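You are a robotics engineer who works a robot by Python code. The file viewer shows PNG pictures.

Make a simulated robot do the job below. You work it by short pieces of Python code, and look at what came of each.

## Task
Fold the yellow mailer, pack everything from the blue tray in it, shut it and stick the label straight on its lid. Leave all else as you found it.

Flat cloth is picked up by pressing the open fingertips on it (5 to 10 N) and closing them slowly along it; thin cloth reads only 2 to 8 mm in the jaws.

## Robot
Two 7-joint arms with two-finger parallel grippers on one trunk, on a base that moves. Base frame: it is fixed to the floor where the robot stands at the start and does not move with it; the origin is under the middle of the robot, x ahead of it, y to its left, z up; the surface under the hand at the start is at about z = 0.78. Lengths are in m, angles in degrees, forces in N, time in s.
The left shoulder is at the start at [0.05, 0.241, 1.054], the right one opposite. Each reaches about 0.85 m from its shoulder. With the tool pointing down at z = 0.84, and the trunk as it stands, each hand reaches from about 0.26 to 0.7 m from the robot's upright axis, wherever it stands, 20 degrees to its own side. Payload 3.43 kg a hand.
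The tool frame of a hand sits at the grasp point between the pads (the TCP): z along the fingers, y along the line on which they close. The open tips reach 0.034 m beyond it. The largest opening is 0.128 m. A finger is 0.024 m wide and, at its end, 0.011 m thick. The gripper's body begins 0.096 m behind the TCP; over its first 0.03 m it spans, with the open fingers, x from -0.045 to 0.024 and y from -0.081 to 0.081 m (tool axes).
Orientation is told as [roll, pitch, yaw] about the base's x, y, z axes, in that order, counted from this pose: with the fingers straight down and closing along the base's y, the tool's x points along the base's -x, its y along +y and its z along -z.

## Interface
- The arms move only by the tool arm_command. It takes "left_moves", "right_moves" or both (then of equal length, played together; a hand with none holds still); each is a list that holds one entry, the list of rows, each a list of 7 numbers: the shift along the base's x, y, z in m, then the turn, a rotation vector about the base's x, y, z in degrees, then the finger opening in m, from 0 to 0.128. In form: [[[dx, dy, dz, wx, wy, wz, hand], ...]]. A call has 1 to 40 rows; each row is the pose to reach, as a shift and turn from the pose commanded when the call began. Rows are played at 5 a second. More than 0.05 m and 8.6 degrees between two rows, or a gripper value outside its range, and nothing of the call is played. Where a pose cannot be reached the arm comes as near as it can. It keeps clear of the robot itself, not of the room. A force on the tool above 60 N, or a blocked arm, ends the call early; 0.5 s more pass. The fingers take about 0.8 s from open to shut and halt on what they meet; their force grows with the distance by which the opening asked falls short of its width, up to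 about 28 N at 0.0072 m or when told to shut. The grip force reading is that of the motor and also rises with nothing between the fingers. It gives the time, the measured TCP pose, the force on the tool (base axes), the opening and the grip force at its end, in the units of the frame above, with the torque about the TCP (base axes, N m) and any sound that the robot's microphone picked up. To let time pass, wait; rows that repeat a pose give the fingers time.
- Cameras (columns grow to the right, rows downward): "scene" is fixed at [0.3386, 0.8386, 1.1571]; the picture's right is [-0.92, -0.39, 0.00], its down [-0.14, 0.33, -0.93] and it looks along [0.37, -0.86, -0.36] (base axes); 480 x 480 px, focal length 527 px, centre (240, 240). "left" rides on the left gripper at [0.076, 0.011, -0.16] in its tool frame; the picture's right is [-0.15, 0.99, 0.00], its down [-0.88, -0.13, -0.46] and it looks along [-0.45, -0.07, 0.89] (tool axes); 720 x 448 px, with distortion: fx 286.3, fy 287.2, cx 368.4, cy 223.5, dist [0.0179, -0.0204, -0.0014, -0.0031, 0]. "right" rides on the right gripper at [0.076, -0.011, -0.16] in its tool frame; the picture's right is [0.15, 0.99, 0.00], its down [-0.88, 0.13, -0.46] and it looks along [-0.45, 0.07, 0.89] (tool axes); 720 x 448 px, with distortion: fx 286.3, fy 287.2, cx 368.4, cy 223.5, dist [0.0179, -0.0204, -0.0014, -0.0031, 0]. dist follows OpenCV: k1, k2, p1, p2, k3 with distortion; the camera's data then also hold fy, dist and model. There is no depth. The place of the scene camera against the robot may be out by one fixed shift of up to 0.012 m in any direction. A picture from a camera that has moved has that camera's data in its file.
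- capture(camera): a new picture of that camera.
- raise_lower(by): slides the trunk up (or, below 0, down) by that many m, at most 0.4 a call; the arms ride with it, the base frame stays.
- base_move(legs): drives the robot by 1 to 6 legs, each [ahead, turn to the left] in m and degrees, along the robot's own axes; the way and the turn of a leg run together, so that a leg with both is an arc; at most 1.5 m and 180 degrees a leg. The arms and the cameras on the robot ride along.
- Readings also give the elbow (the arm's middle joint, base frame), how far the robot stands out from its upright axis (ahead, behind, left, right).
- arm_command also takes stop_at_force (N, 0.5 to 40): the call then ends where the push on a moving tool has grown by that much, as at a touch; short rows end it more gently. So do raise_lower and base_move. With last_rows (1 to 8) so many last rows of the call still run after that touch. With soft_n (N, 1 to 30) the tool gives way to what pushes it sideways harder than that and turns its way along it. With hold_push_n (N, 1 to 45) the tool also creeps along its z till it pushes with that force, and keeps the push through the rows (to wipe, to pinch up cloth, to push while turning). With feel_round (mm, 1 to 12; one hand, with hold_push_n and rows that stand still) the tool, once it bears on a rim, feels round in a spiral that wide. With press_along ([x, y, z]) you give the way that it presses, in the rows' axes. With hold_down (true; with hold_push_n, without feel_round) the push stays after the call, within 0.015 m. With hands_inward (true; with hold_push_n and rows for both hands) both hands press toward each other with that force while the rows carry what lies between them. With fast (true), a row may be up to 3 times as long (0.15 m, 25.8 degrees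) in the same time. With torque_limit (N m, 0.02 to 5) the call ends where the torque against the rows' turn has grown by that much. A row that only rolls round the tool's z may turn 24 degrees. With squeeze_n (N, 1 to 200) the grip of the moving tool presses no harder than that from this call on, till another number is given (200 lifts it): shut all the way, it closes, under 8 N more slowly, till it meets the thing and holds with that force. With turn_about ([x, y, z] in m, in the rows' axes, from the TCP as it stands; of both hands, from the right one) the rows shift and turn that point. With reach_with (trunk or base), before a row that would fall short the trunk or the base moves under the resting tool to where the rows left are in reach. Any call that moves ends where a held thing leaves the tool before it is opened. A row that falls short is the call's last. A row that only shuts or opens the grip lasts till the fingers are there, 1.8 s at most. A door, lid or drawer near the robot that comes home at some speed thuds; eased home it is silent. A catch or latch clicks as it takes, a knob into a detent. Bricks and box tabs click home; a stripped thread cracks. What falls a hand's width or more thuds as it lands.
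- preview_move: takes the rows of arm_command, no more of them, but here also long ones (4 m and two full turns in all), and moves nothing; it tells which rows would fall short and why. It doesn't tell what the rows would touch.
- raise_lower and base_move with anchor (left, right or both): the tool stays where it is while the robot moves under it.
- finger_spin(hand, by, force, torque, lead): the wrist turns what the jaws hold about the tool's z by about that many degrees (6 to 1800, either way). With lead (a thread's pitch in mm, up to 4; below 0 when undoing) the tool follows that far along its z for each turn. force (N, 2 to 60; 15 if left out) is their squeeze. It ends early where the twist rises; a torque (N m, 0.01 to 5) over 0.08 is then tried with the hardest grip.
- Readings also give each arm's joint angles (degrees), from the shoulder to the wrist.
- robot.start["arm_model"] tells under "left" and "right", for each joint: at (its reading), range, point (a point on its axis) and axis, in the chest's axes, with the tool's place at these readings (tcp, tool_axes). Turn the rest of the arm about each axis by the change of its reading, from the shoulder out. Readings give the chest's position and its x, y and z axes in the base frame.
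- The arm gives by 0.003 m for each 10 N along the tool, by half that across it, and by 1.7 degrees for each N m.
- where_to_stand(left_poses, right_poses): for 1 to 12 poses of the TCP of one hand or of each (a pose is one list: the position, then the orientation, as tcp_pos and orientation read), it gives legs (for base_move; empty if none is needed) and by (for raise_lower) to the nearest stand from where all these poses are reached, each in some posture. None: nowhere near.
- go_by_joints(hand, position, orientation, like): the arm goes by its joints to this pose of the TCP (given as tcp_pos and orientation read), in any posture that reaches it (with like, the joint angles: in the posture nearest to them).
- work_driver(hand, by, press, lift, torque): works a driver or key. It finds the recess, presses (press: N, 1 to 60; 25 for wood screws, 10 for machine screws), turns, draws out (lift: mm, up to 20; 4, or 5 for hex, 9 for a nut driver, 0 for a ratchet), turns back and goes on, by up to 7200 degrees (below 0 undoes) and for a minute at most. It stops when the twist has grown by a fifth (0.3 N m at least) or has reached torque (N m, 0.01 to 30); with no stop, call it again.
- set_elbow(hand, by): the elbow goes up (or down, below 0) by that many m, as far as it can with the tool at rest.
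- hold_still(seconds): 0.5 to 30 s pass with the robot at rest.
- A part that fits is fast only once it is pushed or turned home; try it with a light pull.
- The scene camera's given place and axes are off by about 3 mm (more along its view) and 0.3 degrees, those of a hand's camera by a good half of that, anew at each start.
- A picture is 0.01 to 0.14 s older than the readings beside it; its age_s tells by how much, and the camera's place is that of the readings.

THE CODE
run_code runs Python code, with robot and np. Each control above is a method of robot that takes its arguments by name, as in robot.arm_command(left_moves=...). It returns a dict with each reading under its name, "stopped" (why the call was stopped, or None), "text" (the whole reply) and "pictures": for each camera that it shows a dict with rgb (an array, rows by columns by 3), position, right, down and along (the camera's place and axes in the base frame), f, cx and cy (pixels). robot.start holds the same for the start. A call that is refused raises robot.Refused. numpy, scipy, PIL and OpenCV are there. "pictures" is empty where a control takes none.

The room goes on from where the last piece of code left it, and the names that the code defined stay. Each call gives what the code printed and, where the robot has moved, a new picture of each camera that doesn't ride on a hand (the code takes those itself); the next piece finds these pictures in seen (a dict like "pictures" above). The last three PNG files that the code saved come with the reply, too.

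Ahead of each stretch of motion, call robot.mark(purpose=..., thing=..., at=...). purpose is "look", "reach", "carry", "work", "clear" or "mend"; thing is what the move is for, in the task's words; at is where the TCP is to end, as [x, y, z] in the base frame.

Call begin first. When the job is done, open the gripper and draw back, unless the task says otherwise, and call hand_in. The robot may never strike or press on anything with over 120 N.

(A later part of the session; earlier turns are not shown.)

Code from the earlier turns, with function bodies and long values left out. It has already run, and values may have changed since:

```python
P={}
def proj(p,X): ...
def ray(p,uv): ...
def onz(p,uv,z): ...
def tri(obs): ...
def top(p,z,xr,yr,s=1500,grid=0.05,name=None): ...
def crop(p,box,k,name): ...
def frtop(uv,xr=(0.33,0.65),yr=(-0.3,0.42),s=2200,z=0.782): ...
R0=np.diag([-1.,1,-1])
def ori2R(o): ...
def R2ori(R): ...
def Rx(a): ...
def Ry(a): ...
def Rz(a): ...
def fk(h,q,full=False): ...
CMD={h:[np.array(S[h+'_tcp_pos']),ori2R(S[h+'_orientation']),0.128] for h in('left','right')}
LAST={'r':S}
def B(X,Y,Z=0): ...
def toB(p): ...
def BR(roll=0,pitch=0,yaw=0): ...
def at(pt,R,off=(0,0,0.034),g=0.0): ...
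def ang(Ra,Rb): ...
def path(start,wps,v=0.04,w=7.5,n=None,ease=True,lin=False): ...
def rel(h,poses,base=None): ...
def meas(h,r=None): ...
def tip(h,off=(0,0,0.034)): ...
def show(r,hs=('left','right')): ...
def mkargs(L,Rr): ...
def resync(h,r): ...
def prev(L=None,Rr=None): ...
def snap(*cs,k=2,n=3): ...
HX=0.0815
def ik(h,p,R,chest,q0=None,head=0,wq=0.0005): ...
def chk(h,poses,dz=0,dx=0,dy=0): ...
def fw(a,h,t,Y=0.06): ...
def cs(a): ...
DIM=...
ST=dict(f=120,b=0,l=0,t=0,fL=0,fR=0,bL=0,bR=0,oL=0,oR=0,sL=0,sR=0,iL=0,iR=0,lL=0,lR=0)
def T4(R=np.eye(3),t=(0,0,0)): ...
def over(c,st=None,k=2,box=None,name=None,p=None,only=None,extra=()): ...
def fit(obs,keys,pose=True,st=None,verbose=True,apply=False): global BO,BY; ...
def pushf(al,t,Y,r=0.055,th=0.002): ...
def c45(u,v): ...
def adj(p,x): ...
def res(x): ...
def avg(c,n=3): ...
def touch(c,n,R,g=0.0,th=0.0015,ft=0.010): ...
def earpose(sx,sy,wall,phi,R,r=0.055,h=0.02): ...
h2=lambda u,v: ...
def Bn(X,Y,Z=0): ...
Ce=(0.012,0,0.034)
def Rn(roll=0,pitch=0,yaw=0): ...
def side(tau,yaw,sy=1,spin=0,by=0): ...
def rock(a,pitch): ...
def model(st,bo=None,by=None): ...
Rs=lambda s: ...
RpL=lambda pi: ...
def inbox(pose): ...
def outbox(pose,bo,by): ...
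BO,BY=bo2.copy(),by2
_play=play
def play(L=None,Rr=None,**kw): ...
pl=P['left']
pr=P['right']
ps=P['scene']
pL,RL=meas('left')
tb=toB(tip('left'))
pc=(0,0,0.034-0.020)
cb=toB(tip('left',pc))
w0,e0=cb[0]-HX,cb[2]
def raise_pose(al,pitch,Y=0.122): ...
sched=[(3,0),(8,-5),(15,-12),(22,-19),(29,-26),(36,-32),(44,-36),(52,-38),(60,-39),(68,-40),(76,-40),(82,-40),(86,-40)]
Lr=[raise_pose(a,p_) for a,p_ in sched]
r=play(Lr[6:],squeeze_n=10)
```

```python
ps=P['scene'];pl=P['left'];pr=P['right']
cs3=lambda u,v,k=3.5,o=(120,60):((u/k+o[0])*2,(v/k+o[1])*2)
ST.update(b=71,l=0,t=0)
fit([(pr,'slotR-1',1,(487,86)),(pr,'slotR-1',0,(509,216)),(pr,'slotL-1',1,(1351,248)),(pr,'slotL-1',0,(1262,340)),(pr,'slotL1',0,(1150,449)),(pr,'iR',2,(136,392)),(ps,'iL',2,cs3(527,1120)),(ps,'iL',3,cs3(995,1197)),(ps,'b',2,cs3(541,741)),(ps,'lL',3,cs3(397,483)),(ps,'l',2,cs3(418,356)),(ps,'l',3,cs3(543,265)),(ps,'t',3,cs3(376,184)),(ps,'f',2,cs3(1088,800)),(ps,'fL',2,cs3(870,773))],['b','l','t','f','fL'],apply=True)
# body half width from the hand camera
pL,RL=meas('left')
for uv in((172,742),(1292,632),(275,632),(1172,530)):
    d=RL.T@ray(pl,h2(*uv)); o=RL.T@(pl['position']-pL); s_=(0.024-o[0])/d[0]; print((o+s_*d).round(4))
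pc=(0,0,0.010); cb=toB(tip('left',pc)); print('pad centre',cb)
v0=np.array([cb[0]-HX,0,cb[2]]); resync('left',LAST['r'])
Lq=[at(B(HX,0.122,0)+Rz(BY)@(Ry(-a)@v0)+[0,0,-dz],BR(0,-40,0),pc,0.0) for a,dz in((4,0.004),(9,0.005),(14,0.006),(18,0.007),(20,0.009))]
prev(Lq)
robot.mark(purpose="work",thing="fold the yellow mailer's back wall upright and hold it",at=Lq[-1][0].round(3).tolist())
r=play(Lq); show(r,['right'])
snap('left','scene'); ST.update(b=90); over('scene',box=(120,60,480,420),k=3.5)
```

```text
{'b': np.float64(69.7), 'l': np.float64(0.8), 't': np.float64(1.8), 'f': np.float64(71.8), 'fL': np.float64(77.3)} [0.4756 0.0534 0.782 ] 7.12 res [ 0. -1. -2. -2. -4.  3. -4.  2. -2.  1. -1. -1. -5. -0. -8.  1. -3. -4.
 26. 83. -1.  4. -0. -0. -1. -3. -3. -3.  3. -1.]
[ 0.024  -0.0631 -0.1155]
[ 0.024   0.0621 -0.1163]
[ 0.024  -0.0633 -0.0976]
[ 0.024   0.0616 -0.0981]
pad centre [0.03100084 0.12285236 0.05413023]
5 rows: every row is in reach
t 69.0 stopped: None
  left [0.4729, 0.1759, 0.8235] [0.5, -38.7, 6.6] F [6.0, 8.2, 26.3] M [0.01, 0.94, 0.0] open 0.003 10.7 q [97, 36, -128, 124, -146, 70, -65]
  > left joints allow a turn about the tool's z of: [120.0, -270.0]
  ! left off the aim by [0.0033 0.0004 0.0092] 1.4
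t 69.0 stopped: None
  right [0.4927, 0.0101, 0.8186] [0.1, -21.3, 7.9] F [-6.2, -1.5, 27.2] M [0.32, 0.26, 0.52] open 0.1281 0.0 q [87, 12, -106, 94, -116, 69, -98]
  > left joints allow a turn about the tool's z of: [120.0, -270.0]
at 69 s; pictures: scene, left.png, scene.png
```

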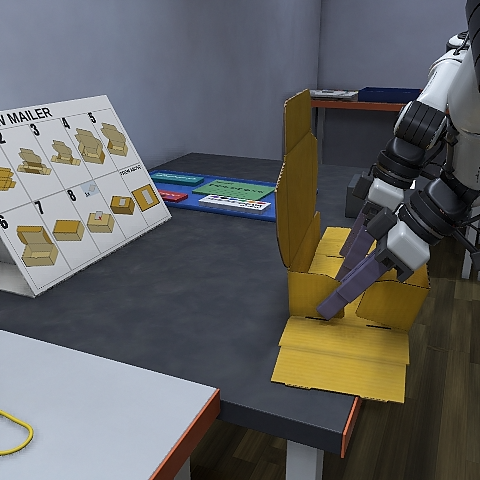

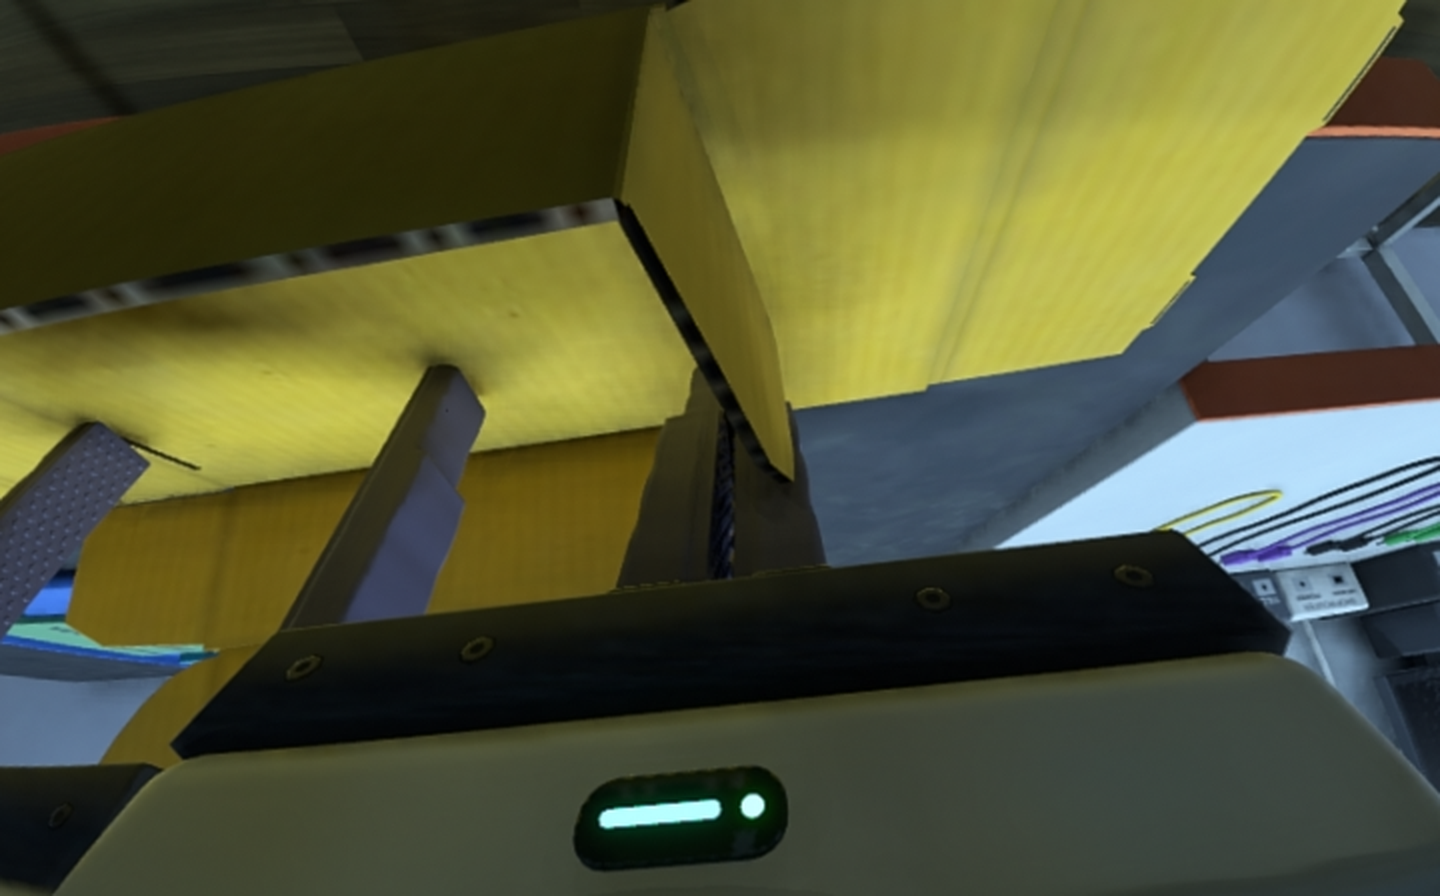

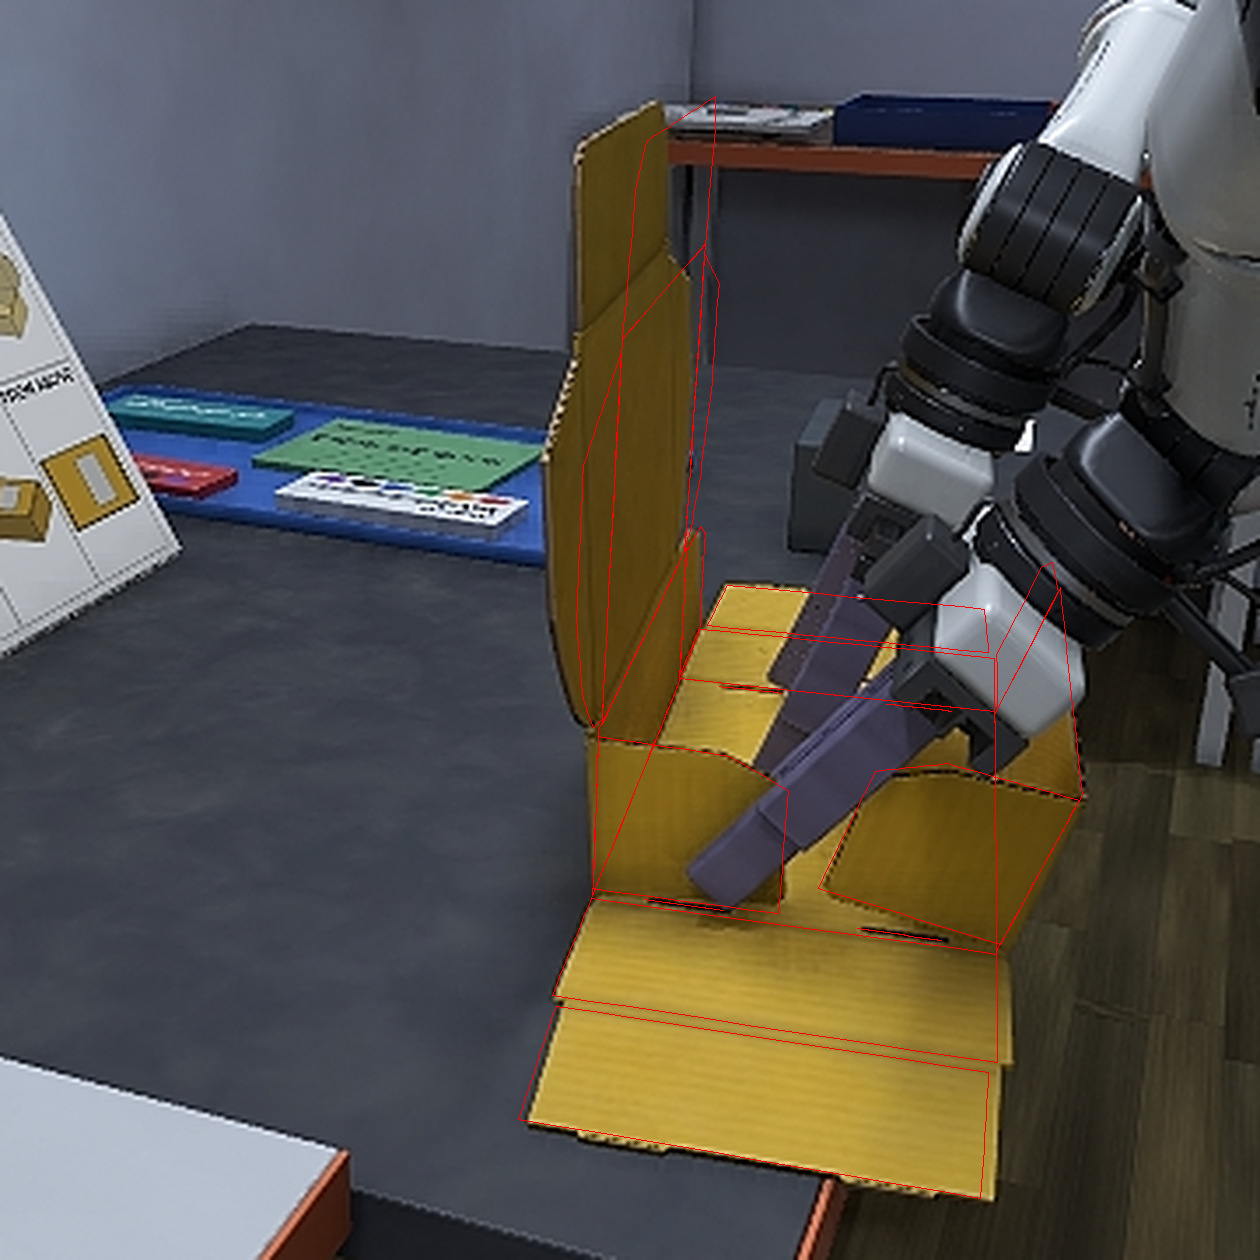

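```python
e0_=toB(tip('left',Ce)); print(e0_)
resync('left',LAST['r']); print(toB(CMD['left'][0]+CMD['left'][1]@np.array(Ce)))
Lq=path(CMD['left'],[at(B(e0_[0]+0.001,0.122,0.007),BR(0,-32,0),Ce,0.0),at(B(e0_[0]+0.001,0.122,0.003),BR(0,-24,0),Ce,0.0),at(B(e0_[0]+0.001,0.122,0.0),BR(0,-22,0),Ce,0.0)],v=0.004,w=5)
robot.mark(purpose="work",thing="hold the yellow mailer's back wall upright",at=Lq[-1][0].round(3).tolist())
r=play(Lq)
r=play([tuple(CMD['left'])]*3,hold_push_n=28,hold_down=True,press_along=[0,0,-1],squeeze_n=200); show(r,['right'])
print(toB(tip('left',Ce)))
snap('left','right','scene'); ST.update(b=86,l=0,t=0); over('scene',box=(120,60,480,420),k=3.5)
```

```text
[0.02436742 0.12213131 0.00746346]
[0.024836   0.12102973 0.00162867]
t 70.5 stopped: None
  left [0.4774, 0.1788, 0.8184] [-0.3, -22.8, 6.8] F [-5.6, 0.7, 15.5] M [0.17, -0.14, 0.04] open 0.0029 10.7 q [99, 38, -123, 114, -121, 61, -85]
  > left joints allow a turn about the tool's z of: [100.0, -310.0]
  ! left off the aim by [-0.0067  0.0014  0.0004] 1.0
t 71.3 stopped: None
  left [0.4773, 0.1787, 0.8182] [0.0, -23.0, 6.9] F [-7.4, 4.2, 28.7] M [0.2, 0.1, 0.02] open 0.0023 27.9 q [98, 38, -123, 114, -121, 61, -85]
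  > left joints allow a turn about the tool's z of: [100.0, -310.0]
  ! left off the aim by [-0.0028  0.0004  0.0083] 0.0
t 71.3 stopped: None
  right [0.4929, 0.0099, 0.8186] [0.0, -21.7, 7.7] F [-4.2, 1.5, 27.9] M [0.28, 0.1, 0.36] open 0.128 0.1 q [86, 11, -107, 93, -117, 69, -97]
  > left joints allow a turn about the tool's z of: [100.0, -310.0]
[0.01942491 0.12416715 0.00021406]
at 71 s; pictures: scene, left.png, right.png, scene.png
```

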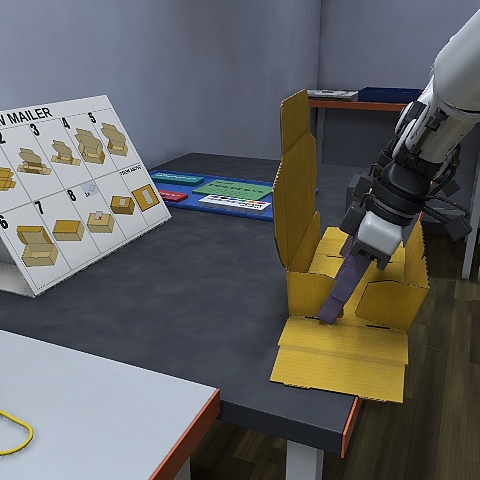

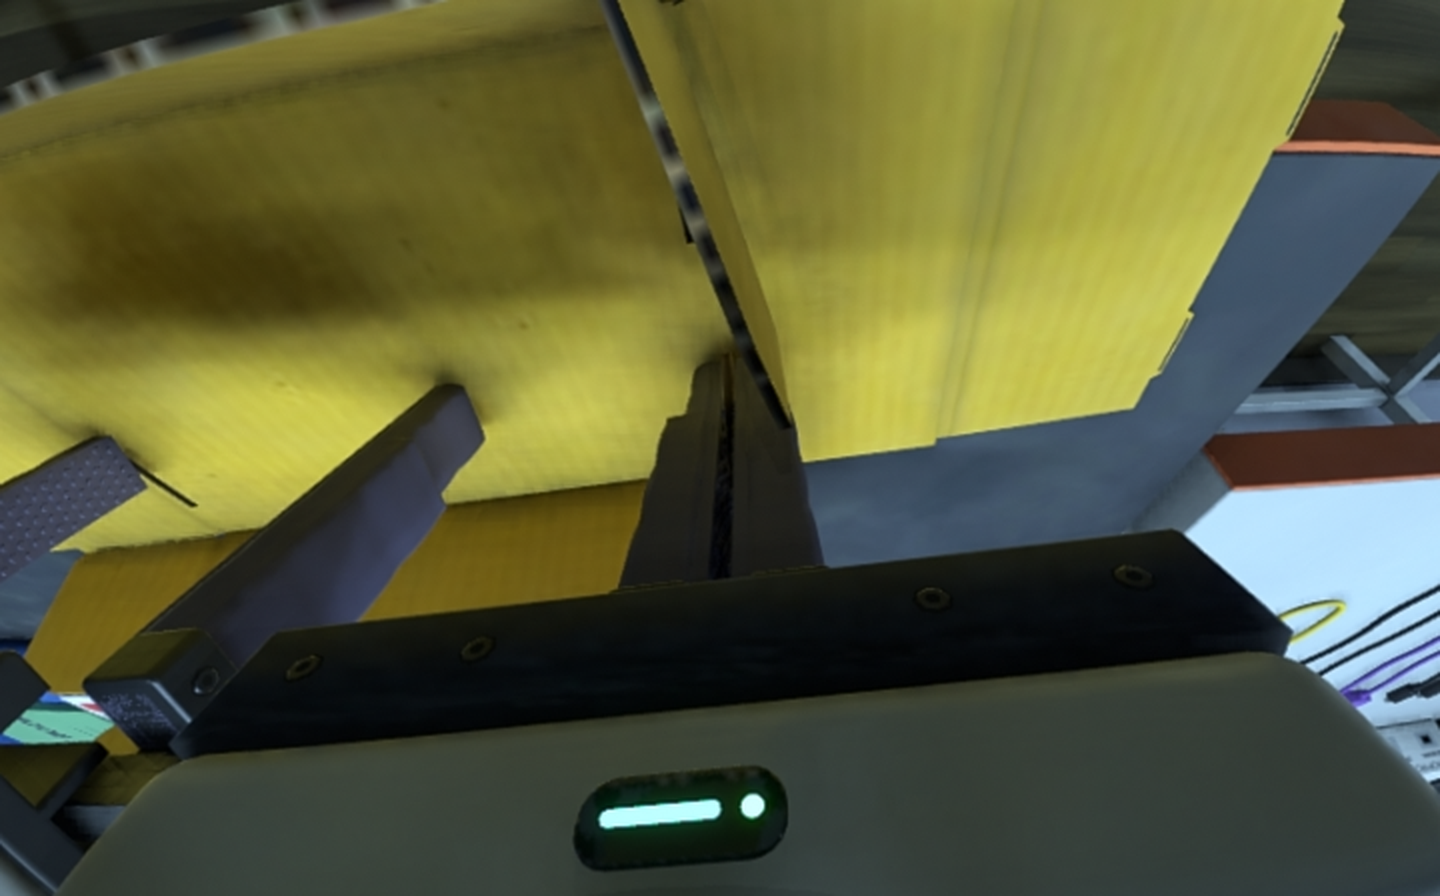

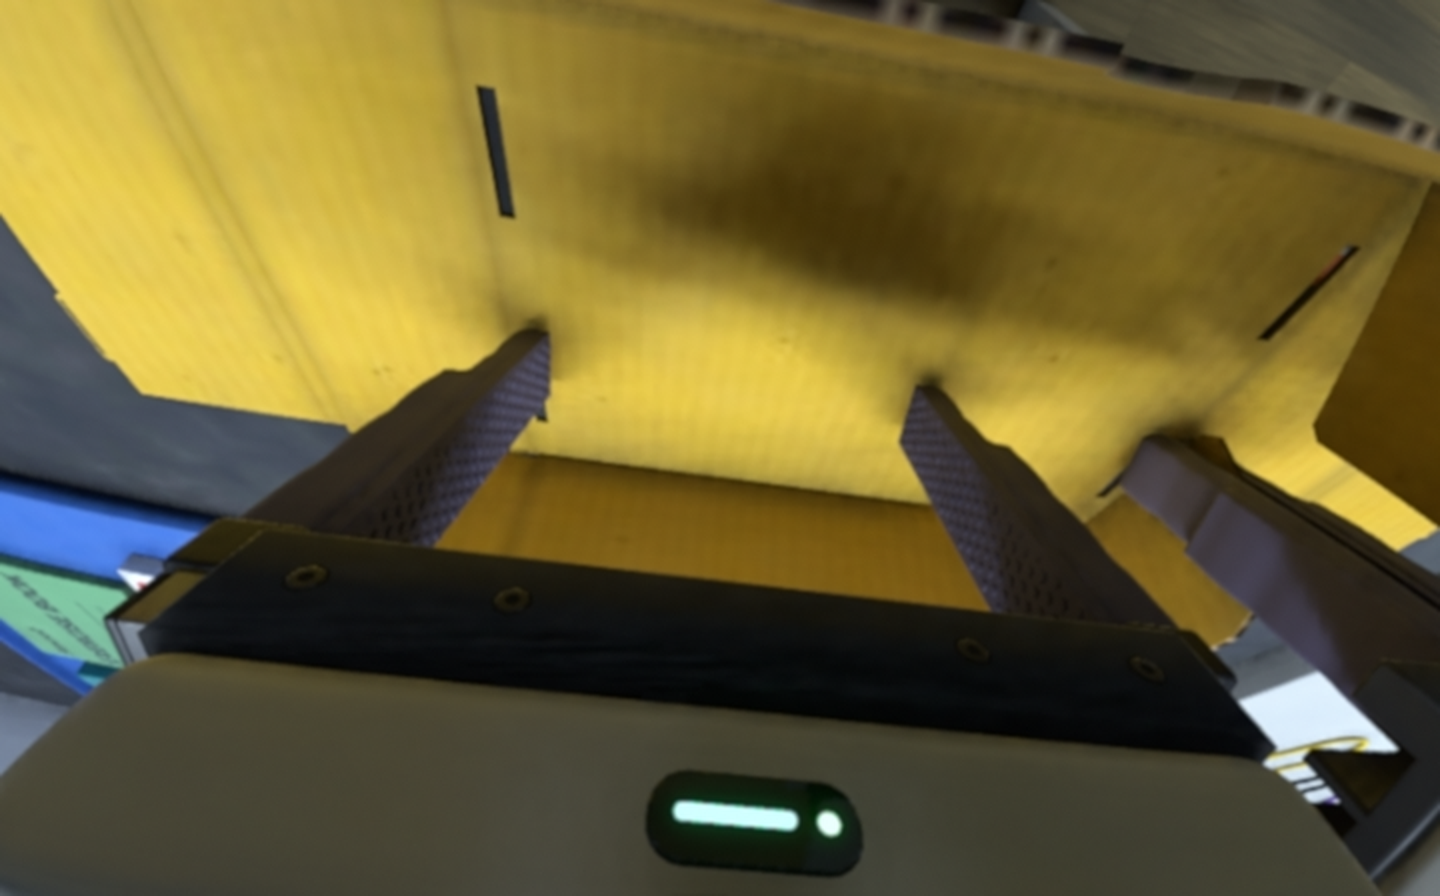

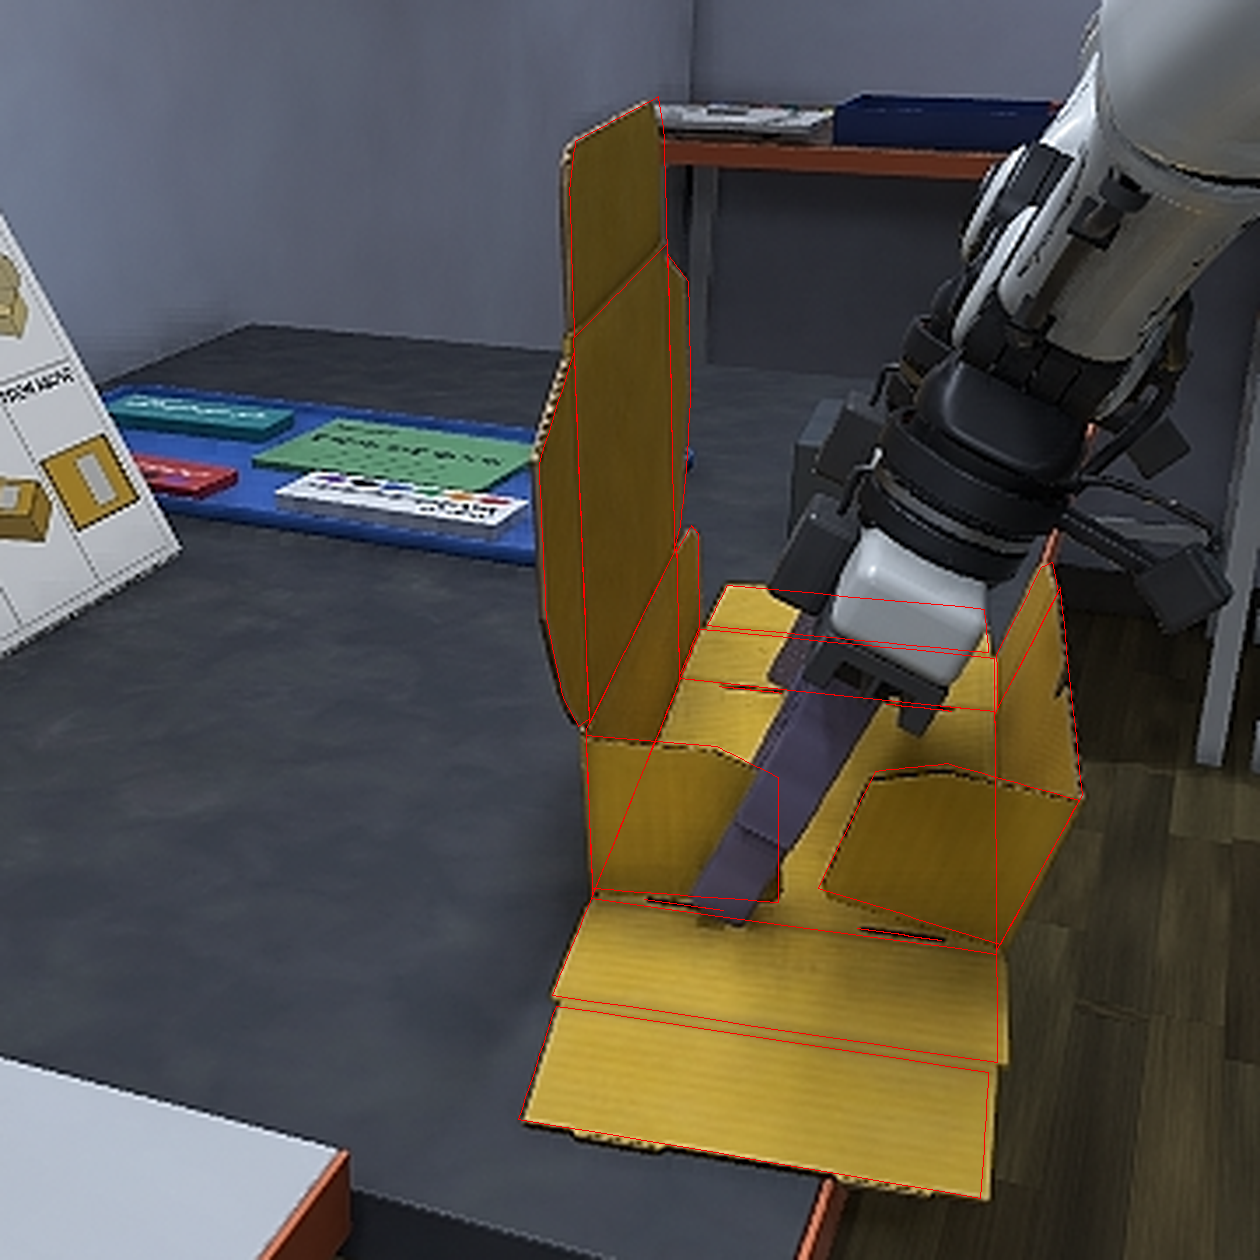

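```python
BO=np.array([0.4762,0.0534,0.782]); BY=7.0; ST.update(b=85.5)
resync('right',LAST['r'])
pR,RR=meas('right')
W=[(pR+[0,0,0.004],RR,0.128,0.012),at(B(0.025,-0.075,0.022),BR(3,-20,0),g=0.11)+(0.025,),at(B(0.03,-0.15,0.03),BR(16,-15,0),g=0.05),at(B(0.055,-0.218,0.03),BR(32,-8,0)),at(B(0.10,-0.222,0.028),BR(40,-3,0))+(0.03,)]
W+=[earpose(1,-1,85.5,ph,BR(ro,pi,0),r_,0.025)+(0.018,) for ph,ro,pi,r_ in((-8,40,-3,0.066),(25,38,-5,0.062),(50,32,-9,0.06),(75,26,-13,0.058),(100,20,-17,0.056),(130,14,-20,0.055),(156,10,-22,0.055))]
Ra_=path(CMD['right'],W)
Rb_=path(Ra_[-1],[earpose(1,-1,85.5,ph,BR(8,-22,0),0.055,0.025) for ph in(165,174)],v=0.005,ease=False)
prev(None,Ra_+Rb_)
robot.mark(purpose="work",thing="fold the yellow mailer's right back ear in",at=Rb_[-1][0].round(3).tolist())
r=play(None,Ra_)
r=play(None,Rb_,stop_at_force=3); show(r,['left'])
snap('left','right','scene'); ST.update(bR=168); over('right')
```

```text
27 rows: right hand would fall short: row 9, 10, 11, 12 (row 9: joint 7 at its end (1 is at the shoulder); short by 0.023 m and 5.0 degrees; another posture of the arm reaches the last pose; with reach_with the robot looks for a place from which the rows are in reach)
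t 73.8 stopped: None
  right [0.5791, -0.1816, 0.832] [34.6, -4.6, 7.1] F [-0.9, 1.0, 1.1] M [-0.02, 0.03, 0.01] open 0.0002 22.4 q [64, 34, -62, 58, -82, 78, -173]
  > right hand out of reach, approached as far as the arm can: row 9 (row 9: joint 7 at its end (1 is at the shoulder); short by 0.023 m and 5.0 degrees)
  > right joints allow a turn about the tool's z of: [350.0, 0.0]
  ! right off the aim by [ 0.0577 -0.1568 -0.0088] 30.1
t 76.0 stopped: None
  right [0.5974, -0.1684, 0.8293] [32.9, -4.4, 6.6] F [-0.1, 0.0, 0.5] M [0.02, 0.01, -0.01] open 0.0002 22.0 q [66, 29, -63, 52, -83, 78, -173]
  > right joints allow a turn about the tool's z of: [340.0, 0.0]
  ! right off the aim by [ 0.0601 -0.1559 -0.0103] 30.3
t 76.0 stopped: None
  left [0.4768, 0.1773, 0.8182] [0.0, -23.0, 6.9] F [-9.2, 3.8, 27.5] M [0.26, 0.08, 0.09] open 0.0025 28.3 q [99, 38, -123, 114, -121, 61, -85]
  > right joints allow a turn about the tool's z of: [340.0, 0.0]
at 76 s; pictures: scene, left.png, scene.png, right.png
```

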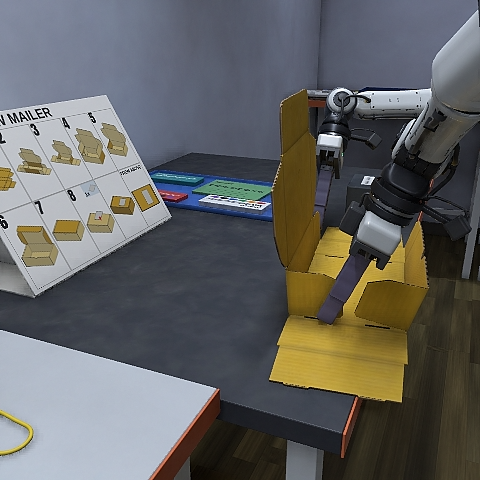

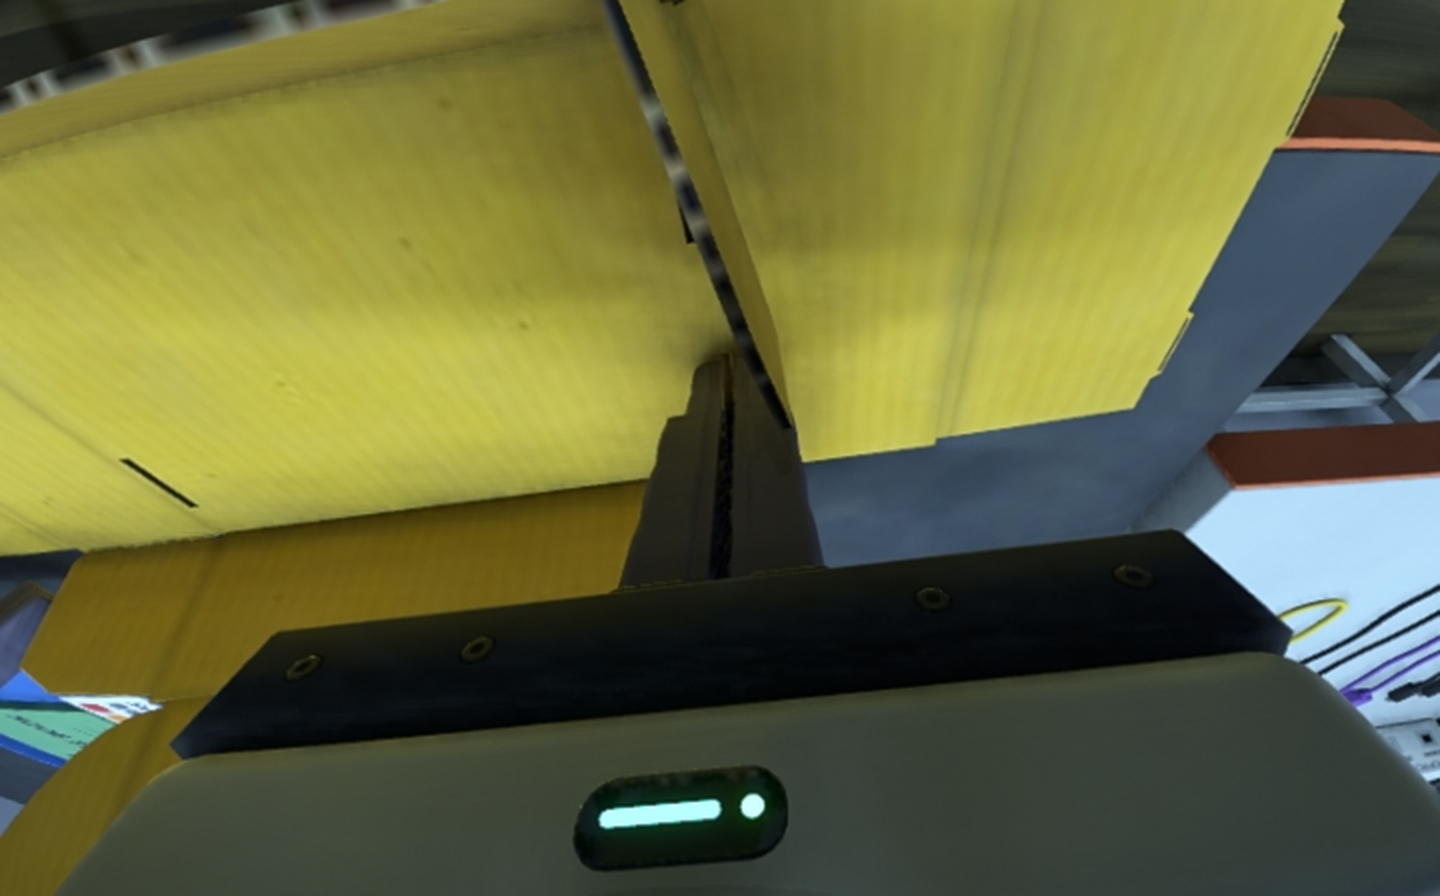

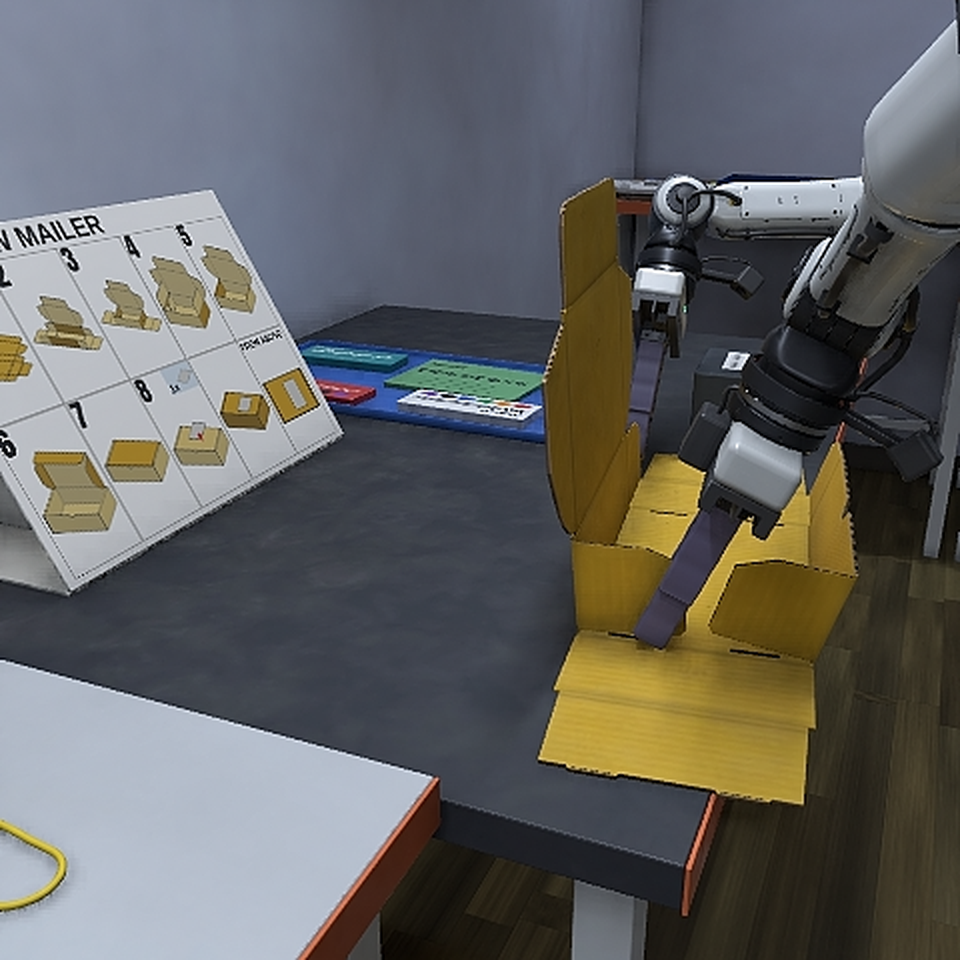

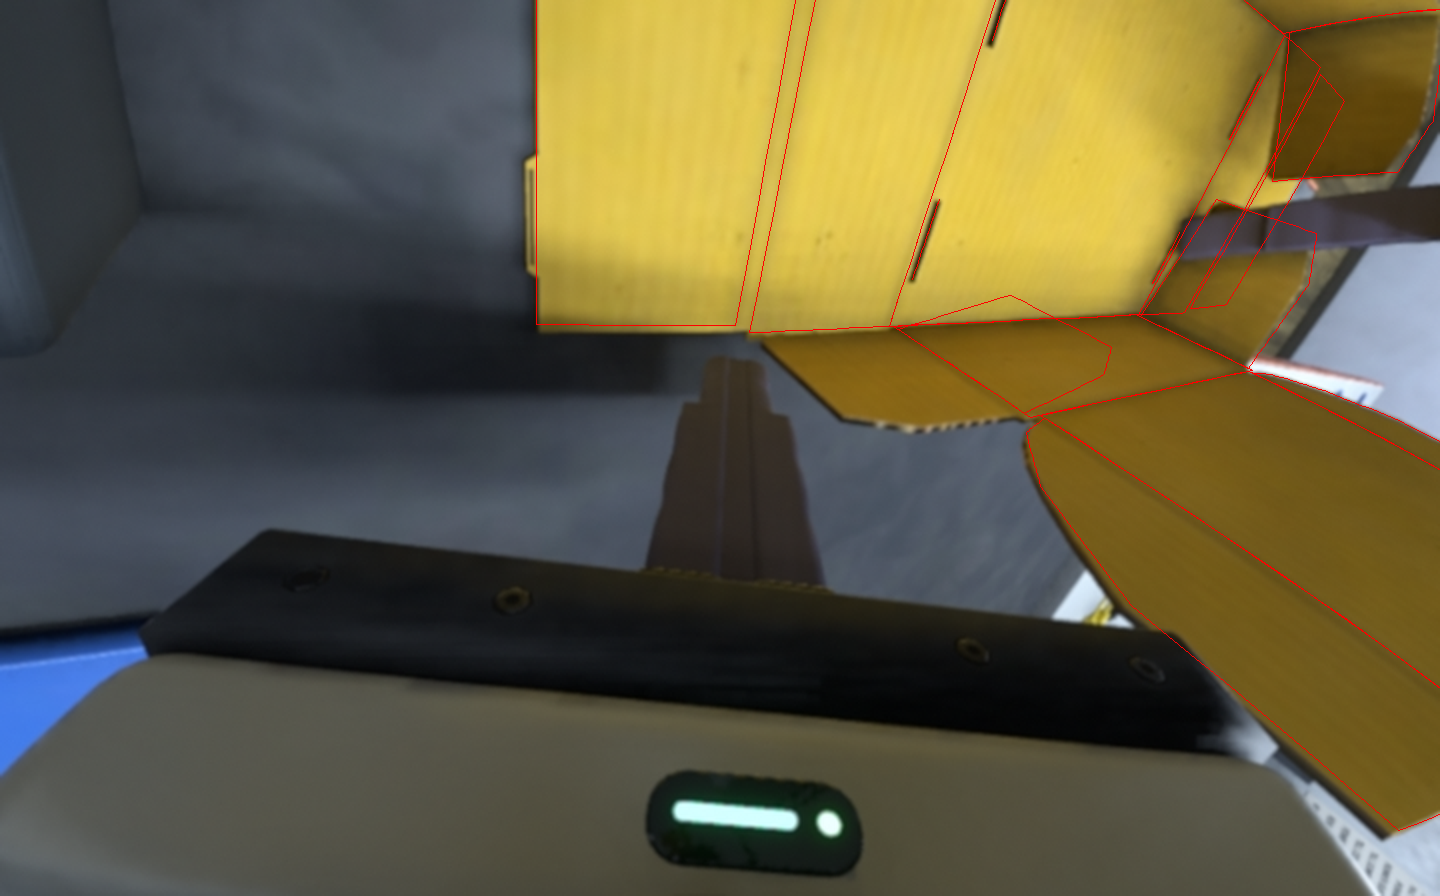

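```python
class Short(Exception): pass
def prev(L=None,Rr=None,quiet=False):
    L,Rr=mkargs(L,Rr); n=len(L or Rr); idx=list(range(n)) if n<=40 else [int(round(x)) for x in np.linspace(0,n-1,40)]
    a={}
    if L: a['left_moves']=[rel('left',[L[i] for i in idx])]
    if Rr: a['right_moves']=[rel('right',[Rr[i] for i in idx])]
    t=robot.preview_move(**a)['text']; ok='every row is in reach' in t
    if not(ok and quiet): print(n,'rows:',t)
    return ok
def play(L=None,Rr=None,check=True,**kw):
    if check and not prev(L,Rr,True): raise Short()
    r=_play(L,Rr,**kw)
    bad='out of reach' in r['text']
    for h,Q in(('left',L),('right',Rr)):
        if Q:
            if bad: resync(h,r)
            p,R=meas(h,r); e=p-CMD[h][0]
            if 'hold_push_n' not in kw and(np.linalg.norm(e)>0.003 or ang(R,CMD[h][1])>1.2): print('  !',h,'off the aim by',e.round(4),round(ang(R,CMD[h][1]),1))
    if bad: raise Short()
    return r
def BS(roll,pitch,spin): return Rz(BY)@Ry(pitch)@Rx(roll)@Rz(spin)@R0
resync('right',LAST['r']); print(toB(tip('right')))
W=[at(B(0.103,-0.208,0.024),BS(36,-4,-12))+(0.02,)]
W+=[earpose(1,-1,85.5,ph,BS(ro,pi,sp),r_,0.025)+(0.018,) for ph,ro,pi,sp,r_ in((-6,38,-4,-20,0.066),(25,38,-6,-20,0.062),(50,32,-10,-15,0.06),(75,26,-14,-10,0.058),(100,20,-18,-5,0.056),(130,14,-21,0,0.055),(156,10,-22,0,0.055))]
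Ra_=path(CMD['right'],W)
Rb_=path(Ra_[-1],[earpose(1,-1,85.5,ph,BR(8,-22,0),0.055,0.025) for ph in(165,174)],v=0.005,ease=False)
if prev(None,Ra_+Rb_):
    robot.mark(purpose="work",thing="fold the yellow mailer's right back ear in",at=Rb_[-1][0].round(3).tolist())
    r=play(None,Ra_)
    r=play(None,Rb_,stop_at_force=3); show(r,['left'])
    snap('left','right','scene'); ST.update(bR=168); over('right')
```

```text
[ 0.09558495 -0.21646511  0.01883706]
20 rows: every row is in reach
t 79.5 stopped: None
  right [0.5205, -0.0254, 0.8409] [9.8, -22.2, 7.0] F [-0.5, -2.0, -0.9] M [0.0, 0.04, 0.04] open 0.0002 21.7 q [68, 24, -79, 97, -125, 75, -117]
  > right joints allow a turn about the tool's z of: [320.0, -60.0]
t 81.0 stopped: None
  right [0.5357, -0.0127, 0.8401] [7.7, -22.3, 6.7] F [-0.4, 0.5, 1.3] M [-0.01, 0.03, -0.01] open 0.0002 21.3 q [69, 20, -80, 91, -126, 76, -117]
  > right joints allow a turn about the tool's z of: [320.0, -60.0]
t 81.0 stopped: None
  left [0.4777, 0.1779, 0.8181] [-0.1, -22.9, 6.9] F [-8.9, 2.5, 27.4] M [0.22, -0.06, -0.01] open 0.0025 27.6 q [99, 38, -123, 114, -121, 61, -85]
  > right joints allow a turn about the tool's z of: [320.0, -60.0]
at 81 s; pictures: scene, left.png, scene.png, right.png
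```

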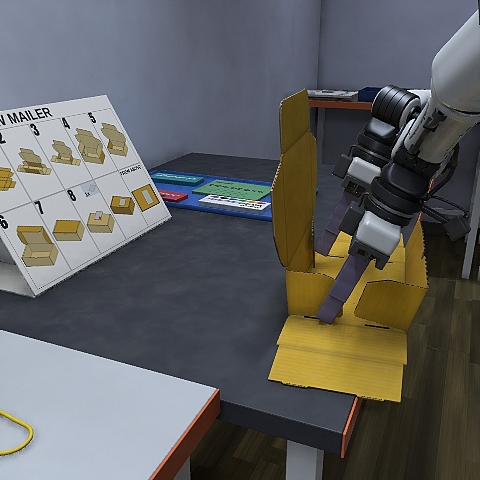

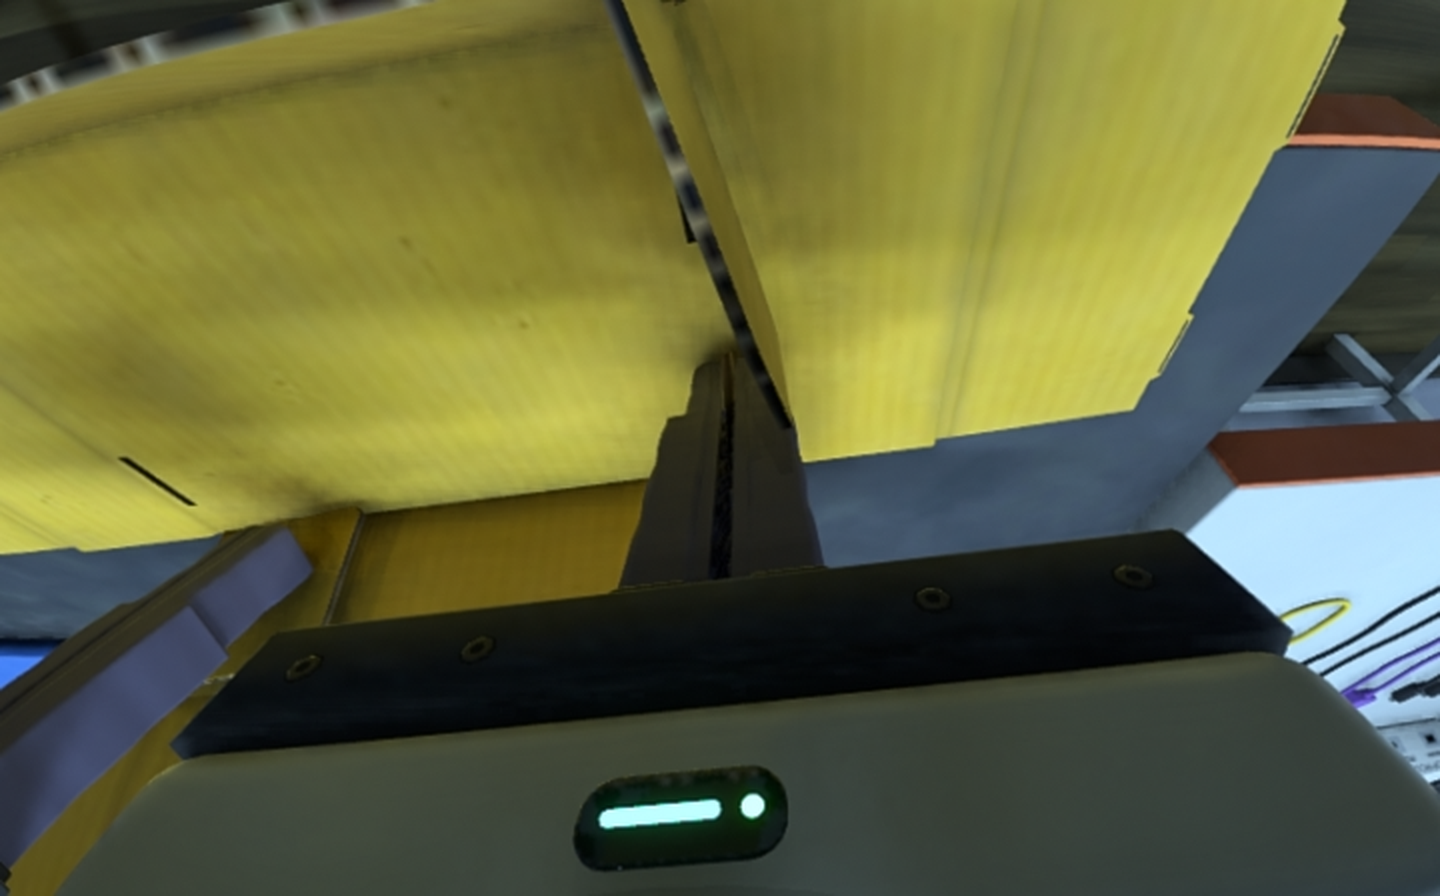

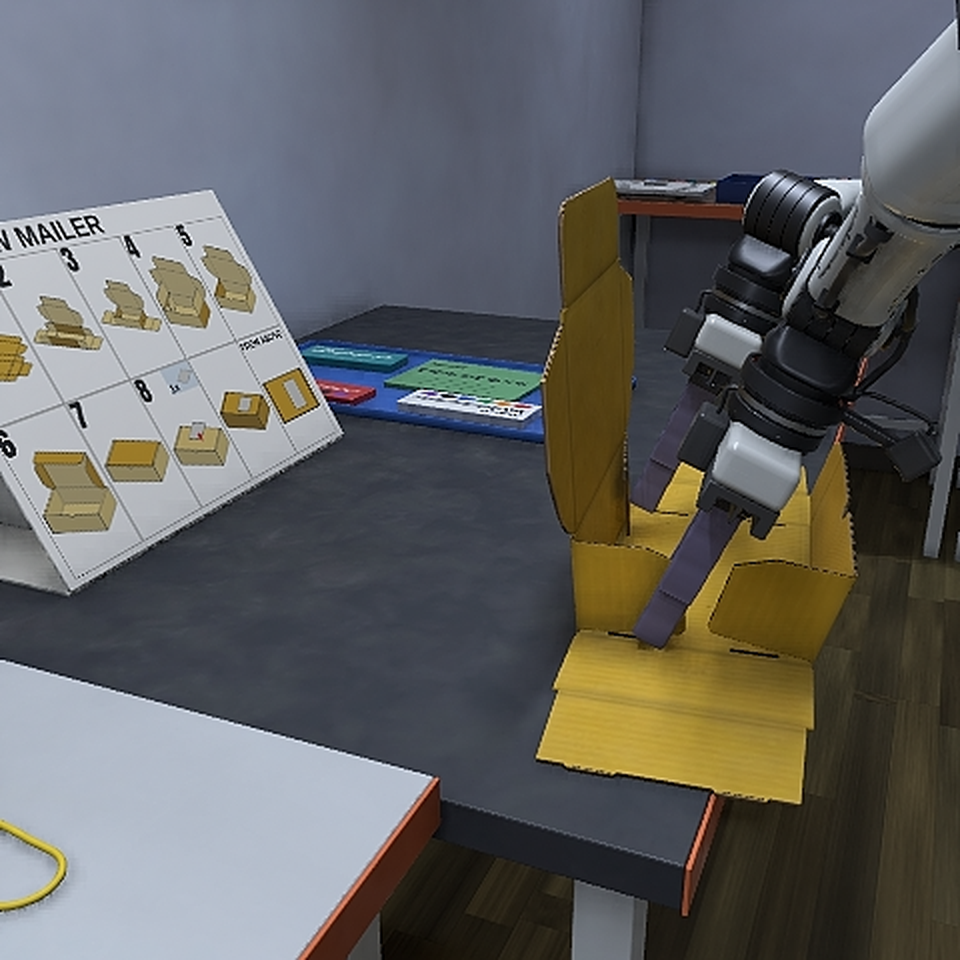

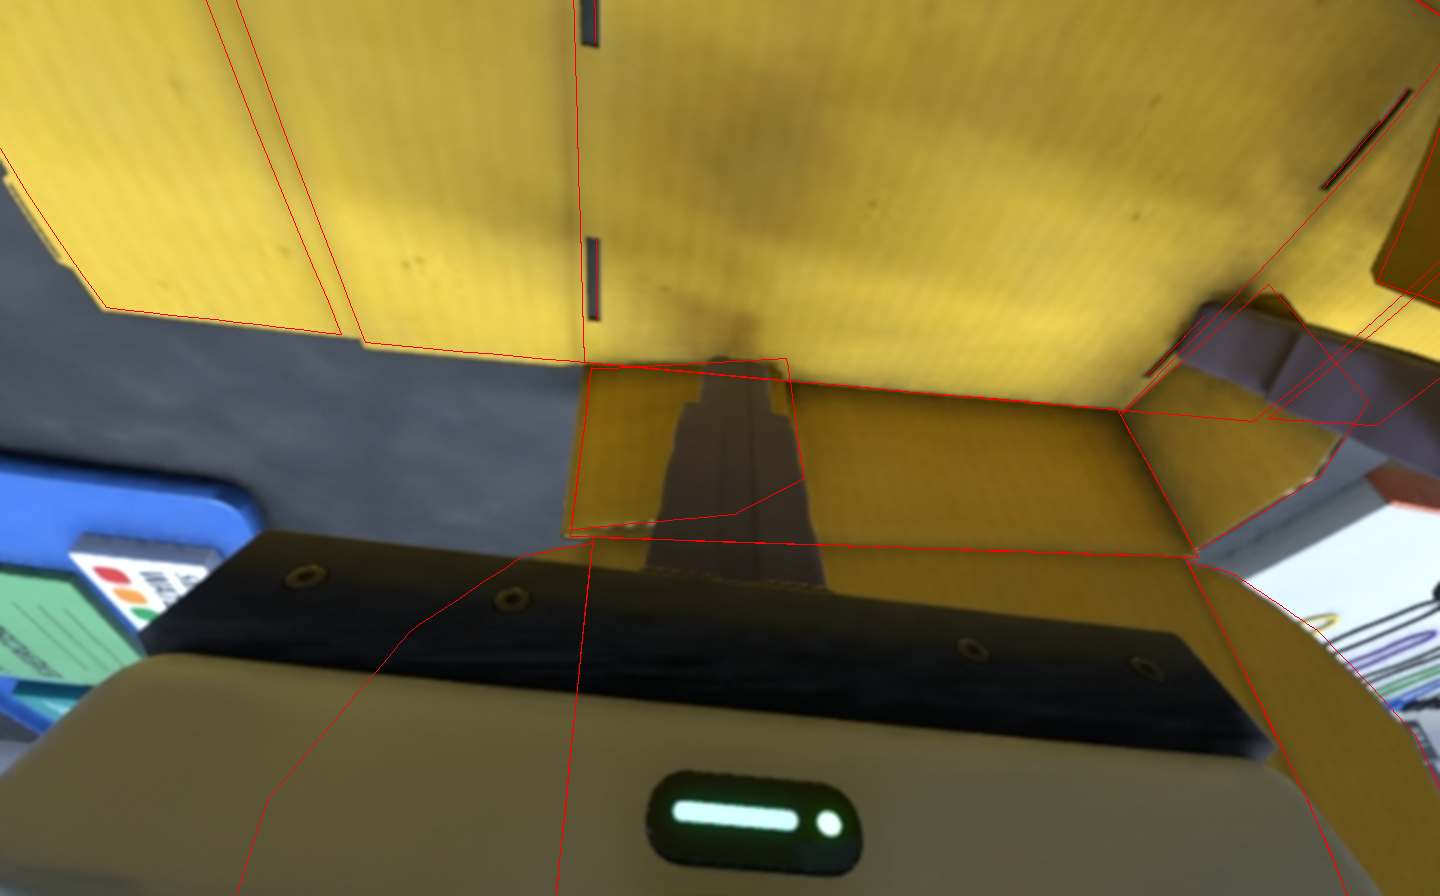

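```python
W=[earpose(1,-1,85.5,ph,BR(ro,pi,0),r_,0.025)+(0.03,) for ph,ro,pi,r_ in((145,10,-22,0.058),(112,12,-21,0.062),(84,12,-20,0.07))]
W+=[at(B(-0.04,-0.20,0.03),BR(10,-19,0))+(0.04,),at(B(-0.09,-0.226,0.028),BR(8,-19,0))+(0.04,),at(B(-0.124,-0.205,0.024),BR(6,-19,0))+(0.025,)]
W+=[earpose(-1,-1,w,ph,BR(ro,pi,0),r_,0.019)+(0.018,) for w,ph,ro,pi,r_ in((73,-6,6,-20,0.06),(79,22,8,-19,0.058),(79,50,10,-17,0.056),(76,75,12,-14,0.055),(74,100,14,-11,0.055),(72,125,15,-8,0.055),(70,150,14,-5,0.055))]
Ra_=path(CMD['right'],W)
Rb_=path(Ra_[-1],[earpose(-1,-1,w,ph,BR(12,-4,0),0.055,0.019) for w,ph in((69,160),(68,169))],v=0.005,ease=False)
if prev(None,Ra_+Rb_):
    r=robot.hold_still(seconds=2.0)
    robot.mark(purpose="work",thing="fold the yellow mailer's right front ear in",at=Rb_[-1][0].round(3).tolist())
    r=play(None,Ra_)
    r=play(None,Rb_,stop_at_force=3); show(r,['left'])
    snap('left','right','scene'); ST.update(bR=92,fR=168); over('right'); over('left')
```

```text
25 rows: every row is in reach
t 87.5 stopped: None
  right [0.4342, -0.0423, 0.8459] [13.7, -5.2, 7.0] F [1.4, -0.3, 0.7] M [0.0, 0.01, -0.01] open 0.0002 21.7 q [67, 29, -76, 104, -107, 82, -116]
  > right joints allow a turn about the tool's z of: [310.0, -60.0]
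t 88.8 stopped: None
  right [0.4176, -0.0319, 0.841] [12.0, -4.5, 7.0] F [0.7, 0.2, 1.0] M [-0.03, -0.02, -0.03] open 0.0002 21.9 q [67, 27, -78, 106, -109, 84, -112]
  > right joints allow a turn about the tool's z of: [300.0, -60.0]
t 88.8 stopped: None
  left [0.4807, 0.1765, 0.8179] [-0.2, -22.9, 7.3] F [-5.8, 0.8, 27.0] M [0.24, -0.03, 0.22] open 0.0024 27.9 q [99, 38, -123, 114, -121, 61, -85]
  > right joints allow a turn about the tool's z of: [300.0, -60.0]
at 89 s; pictures: scene, scene.png, right.png, left.png
```

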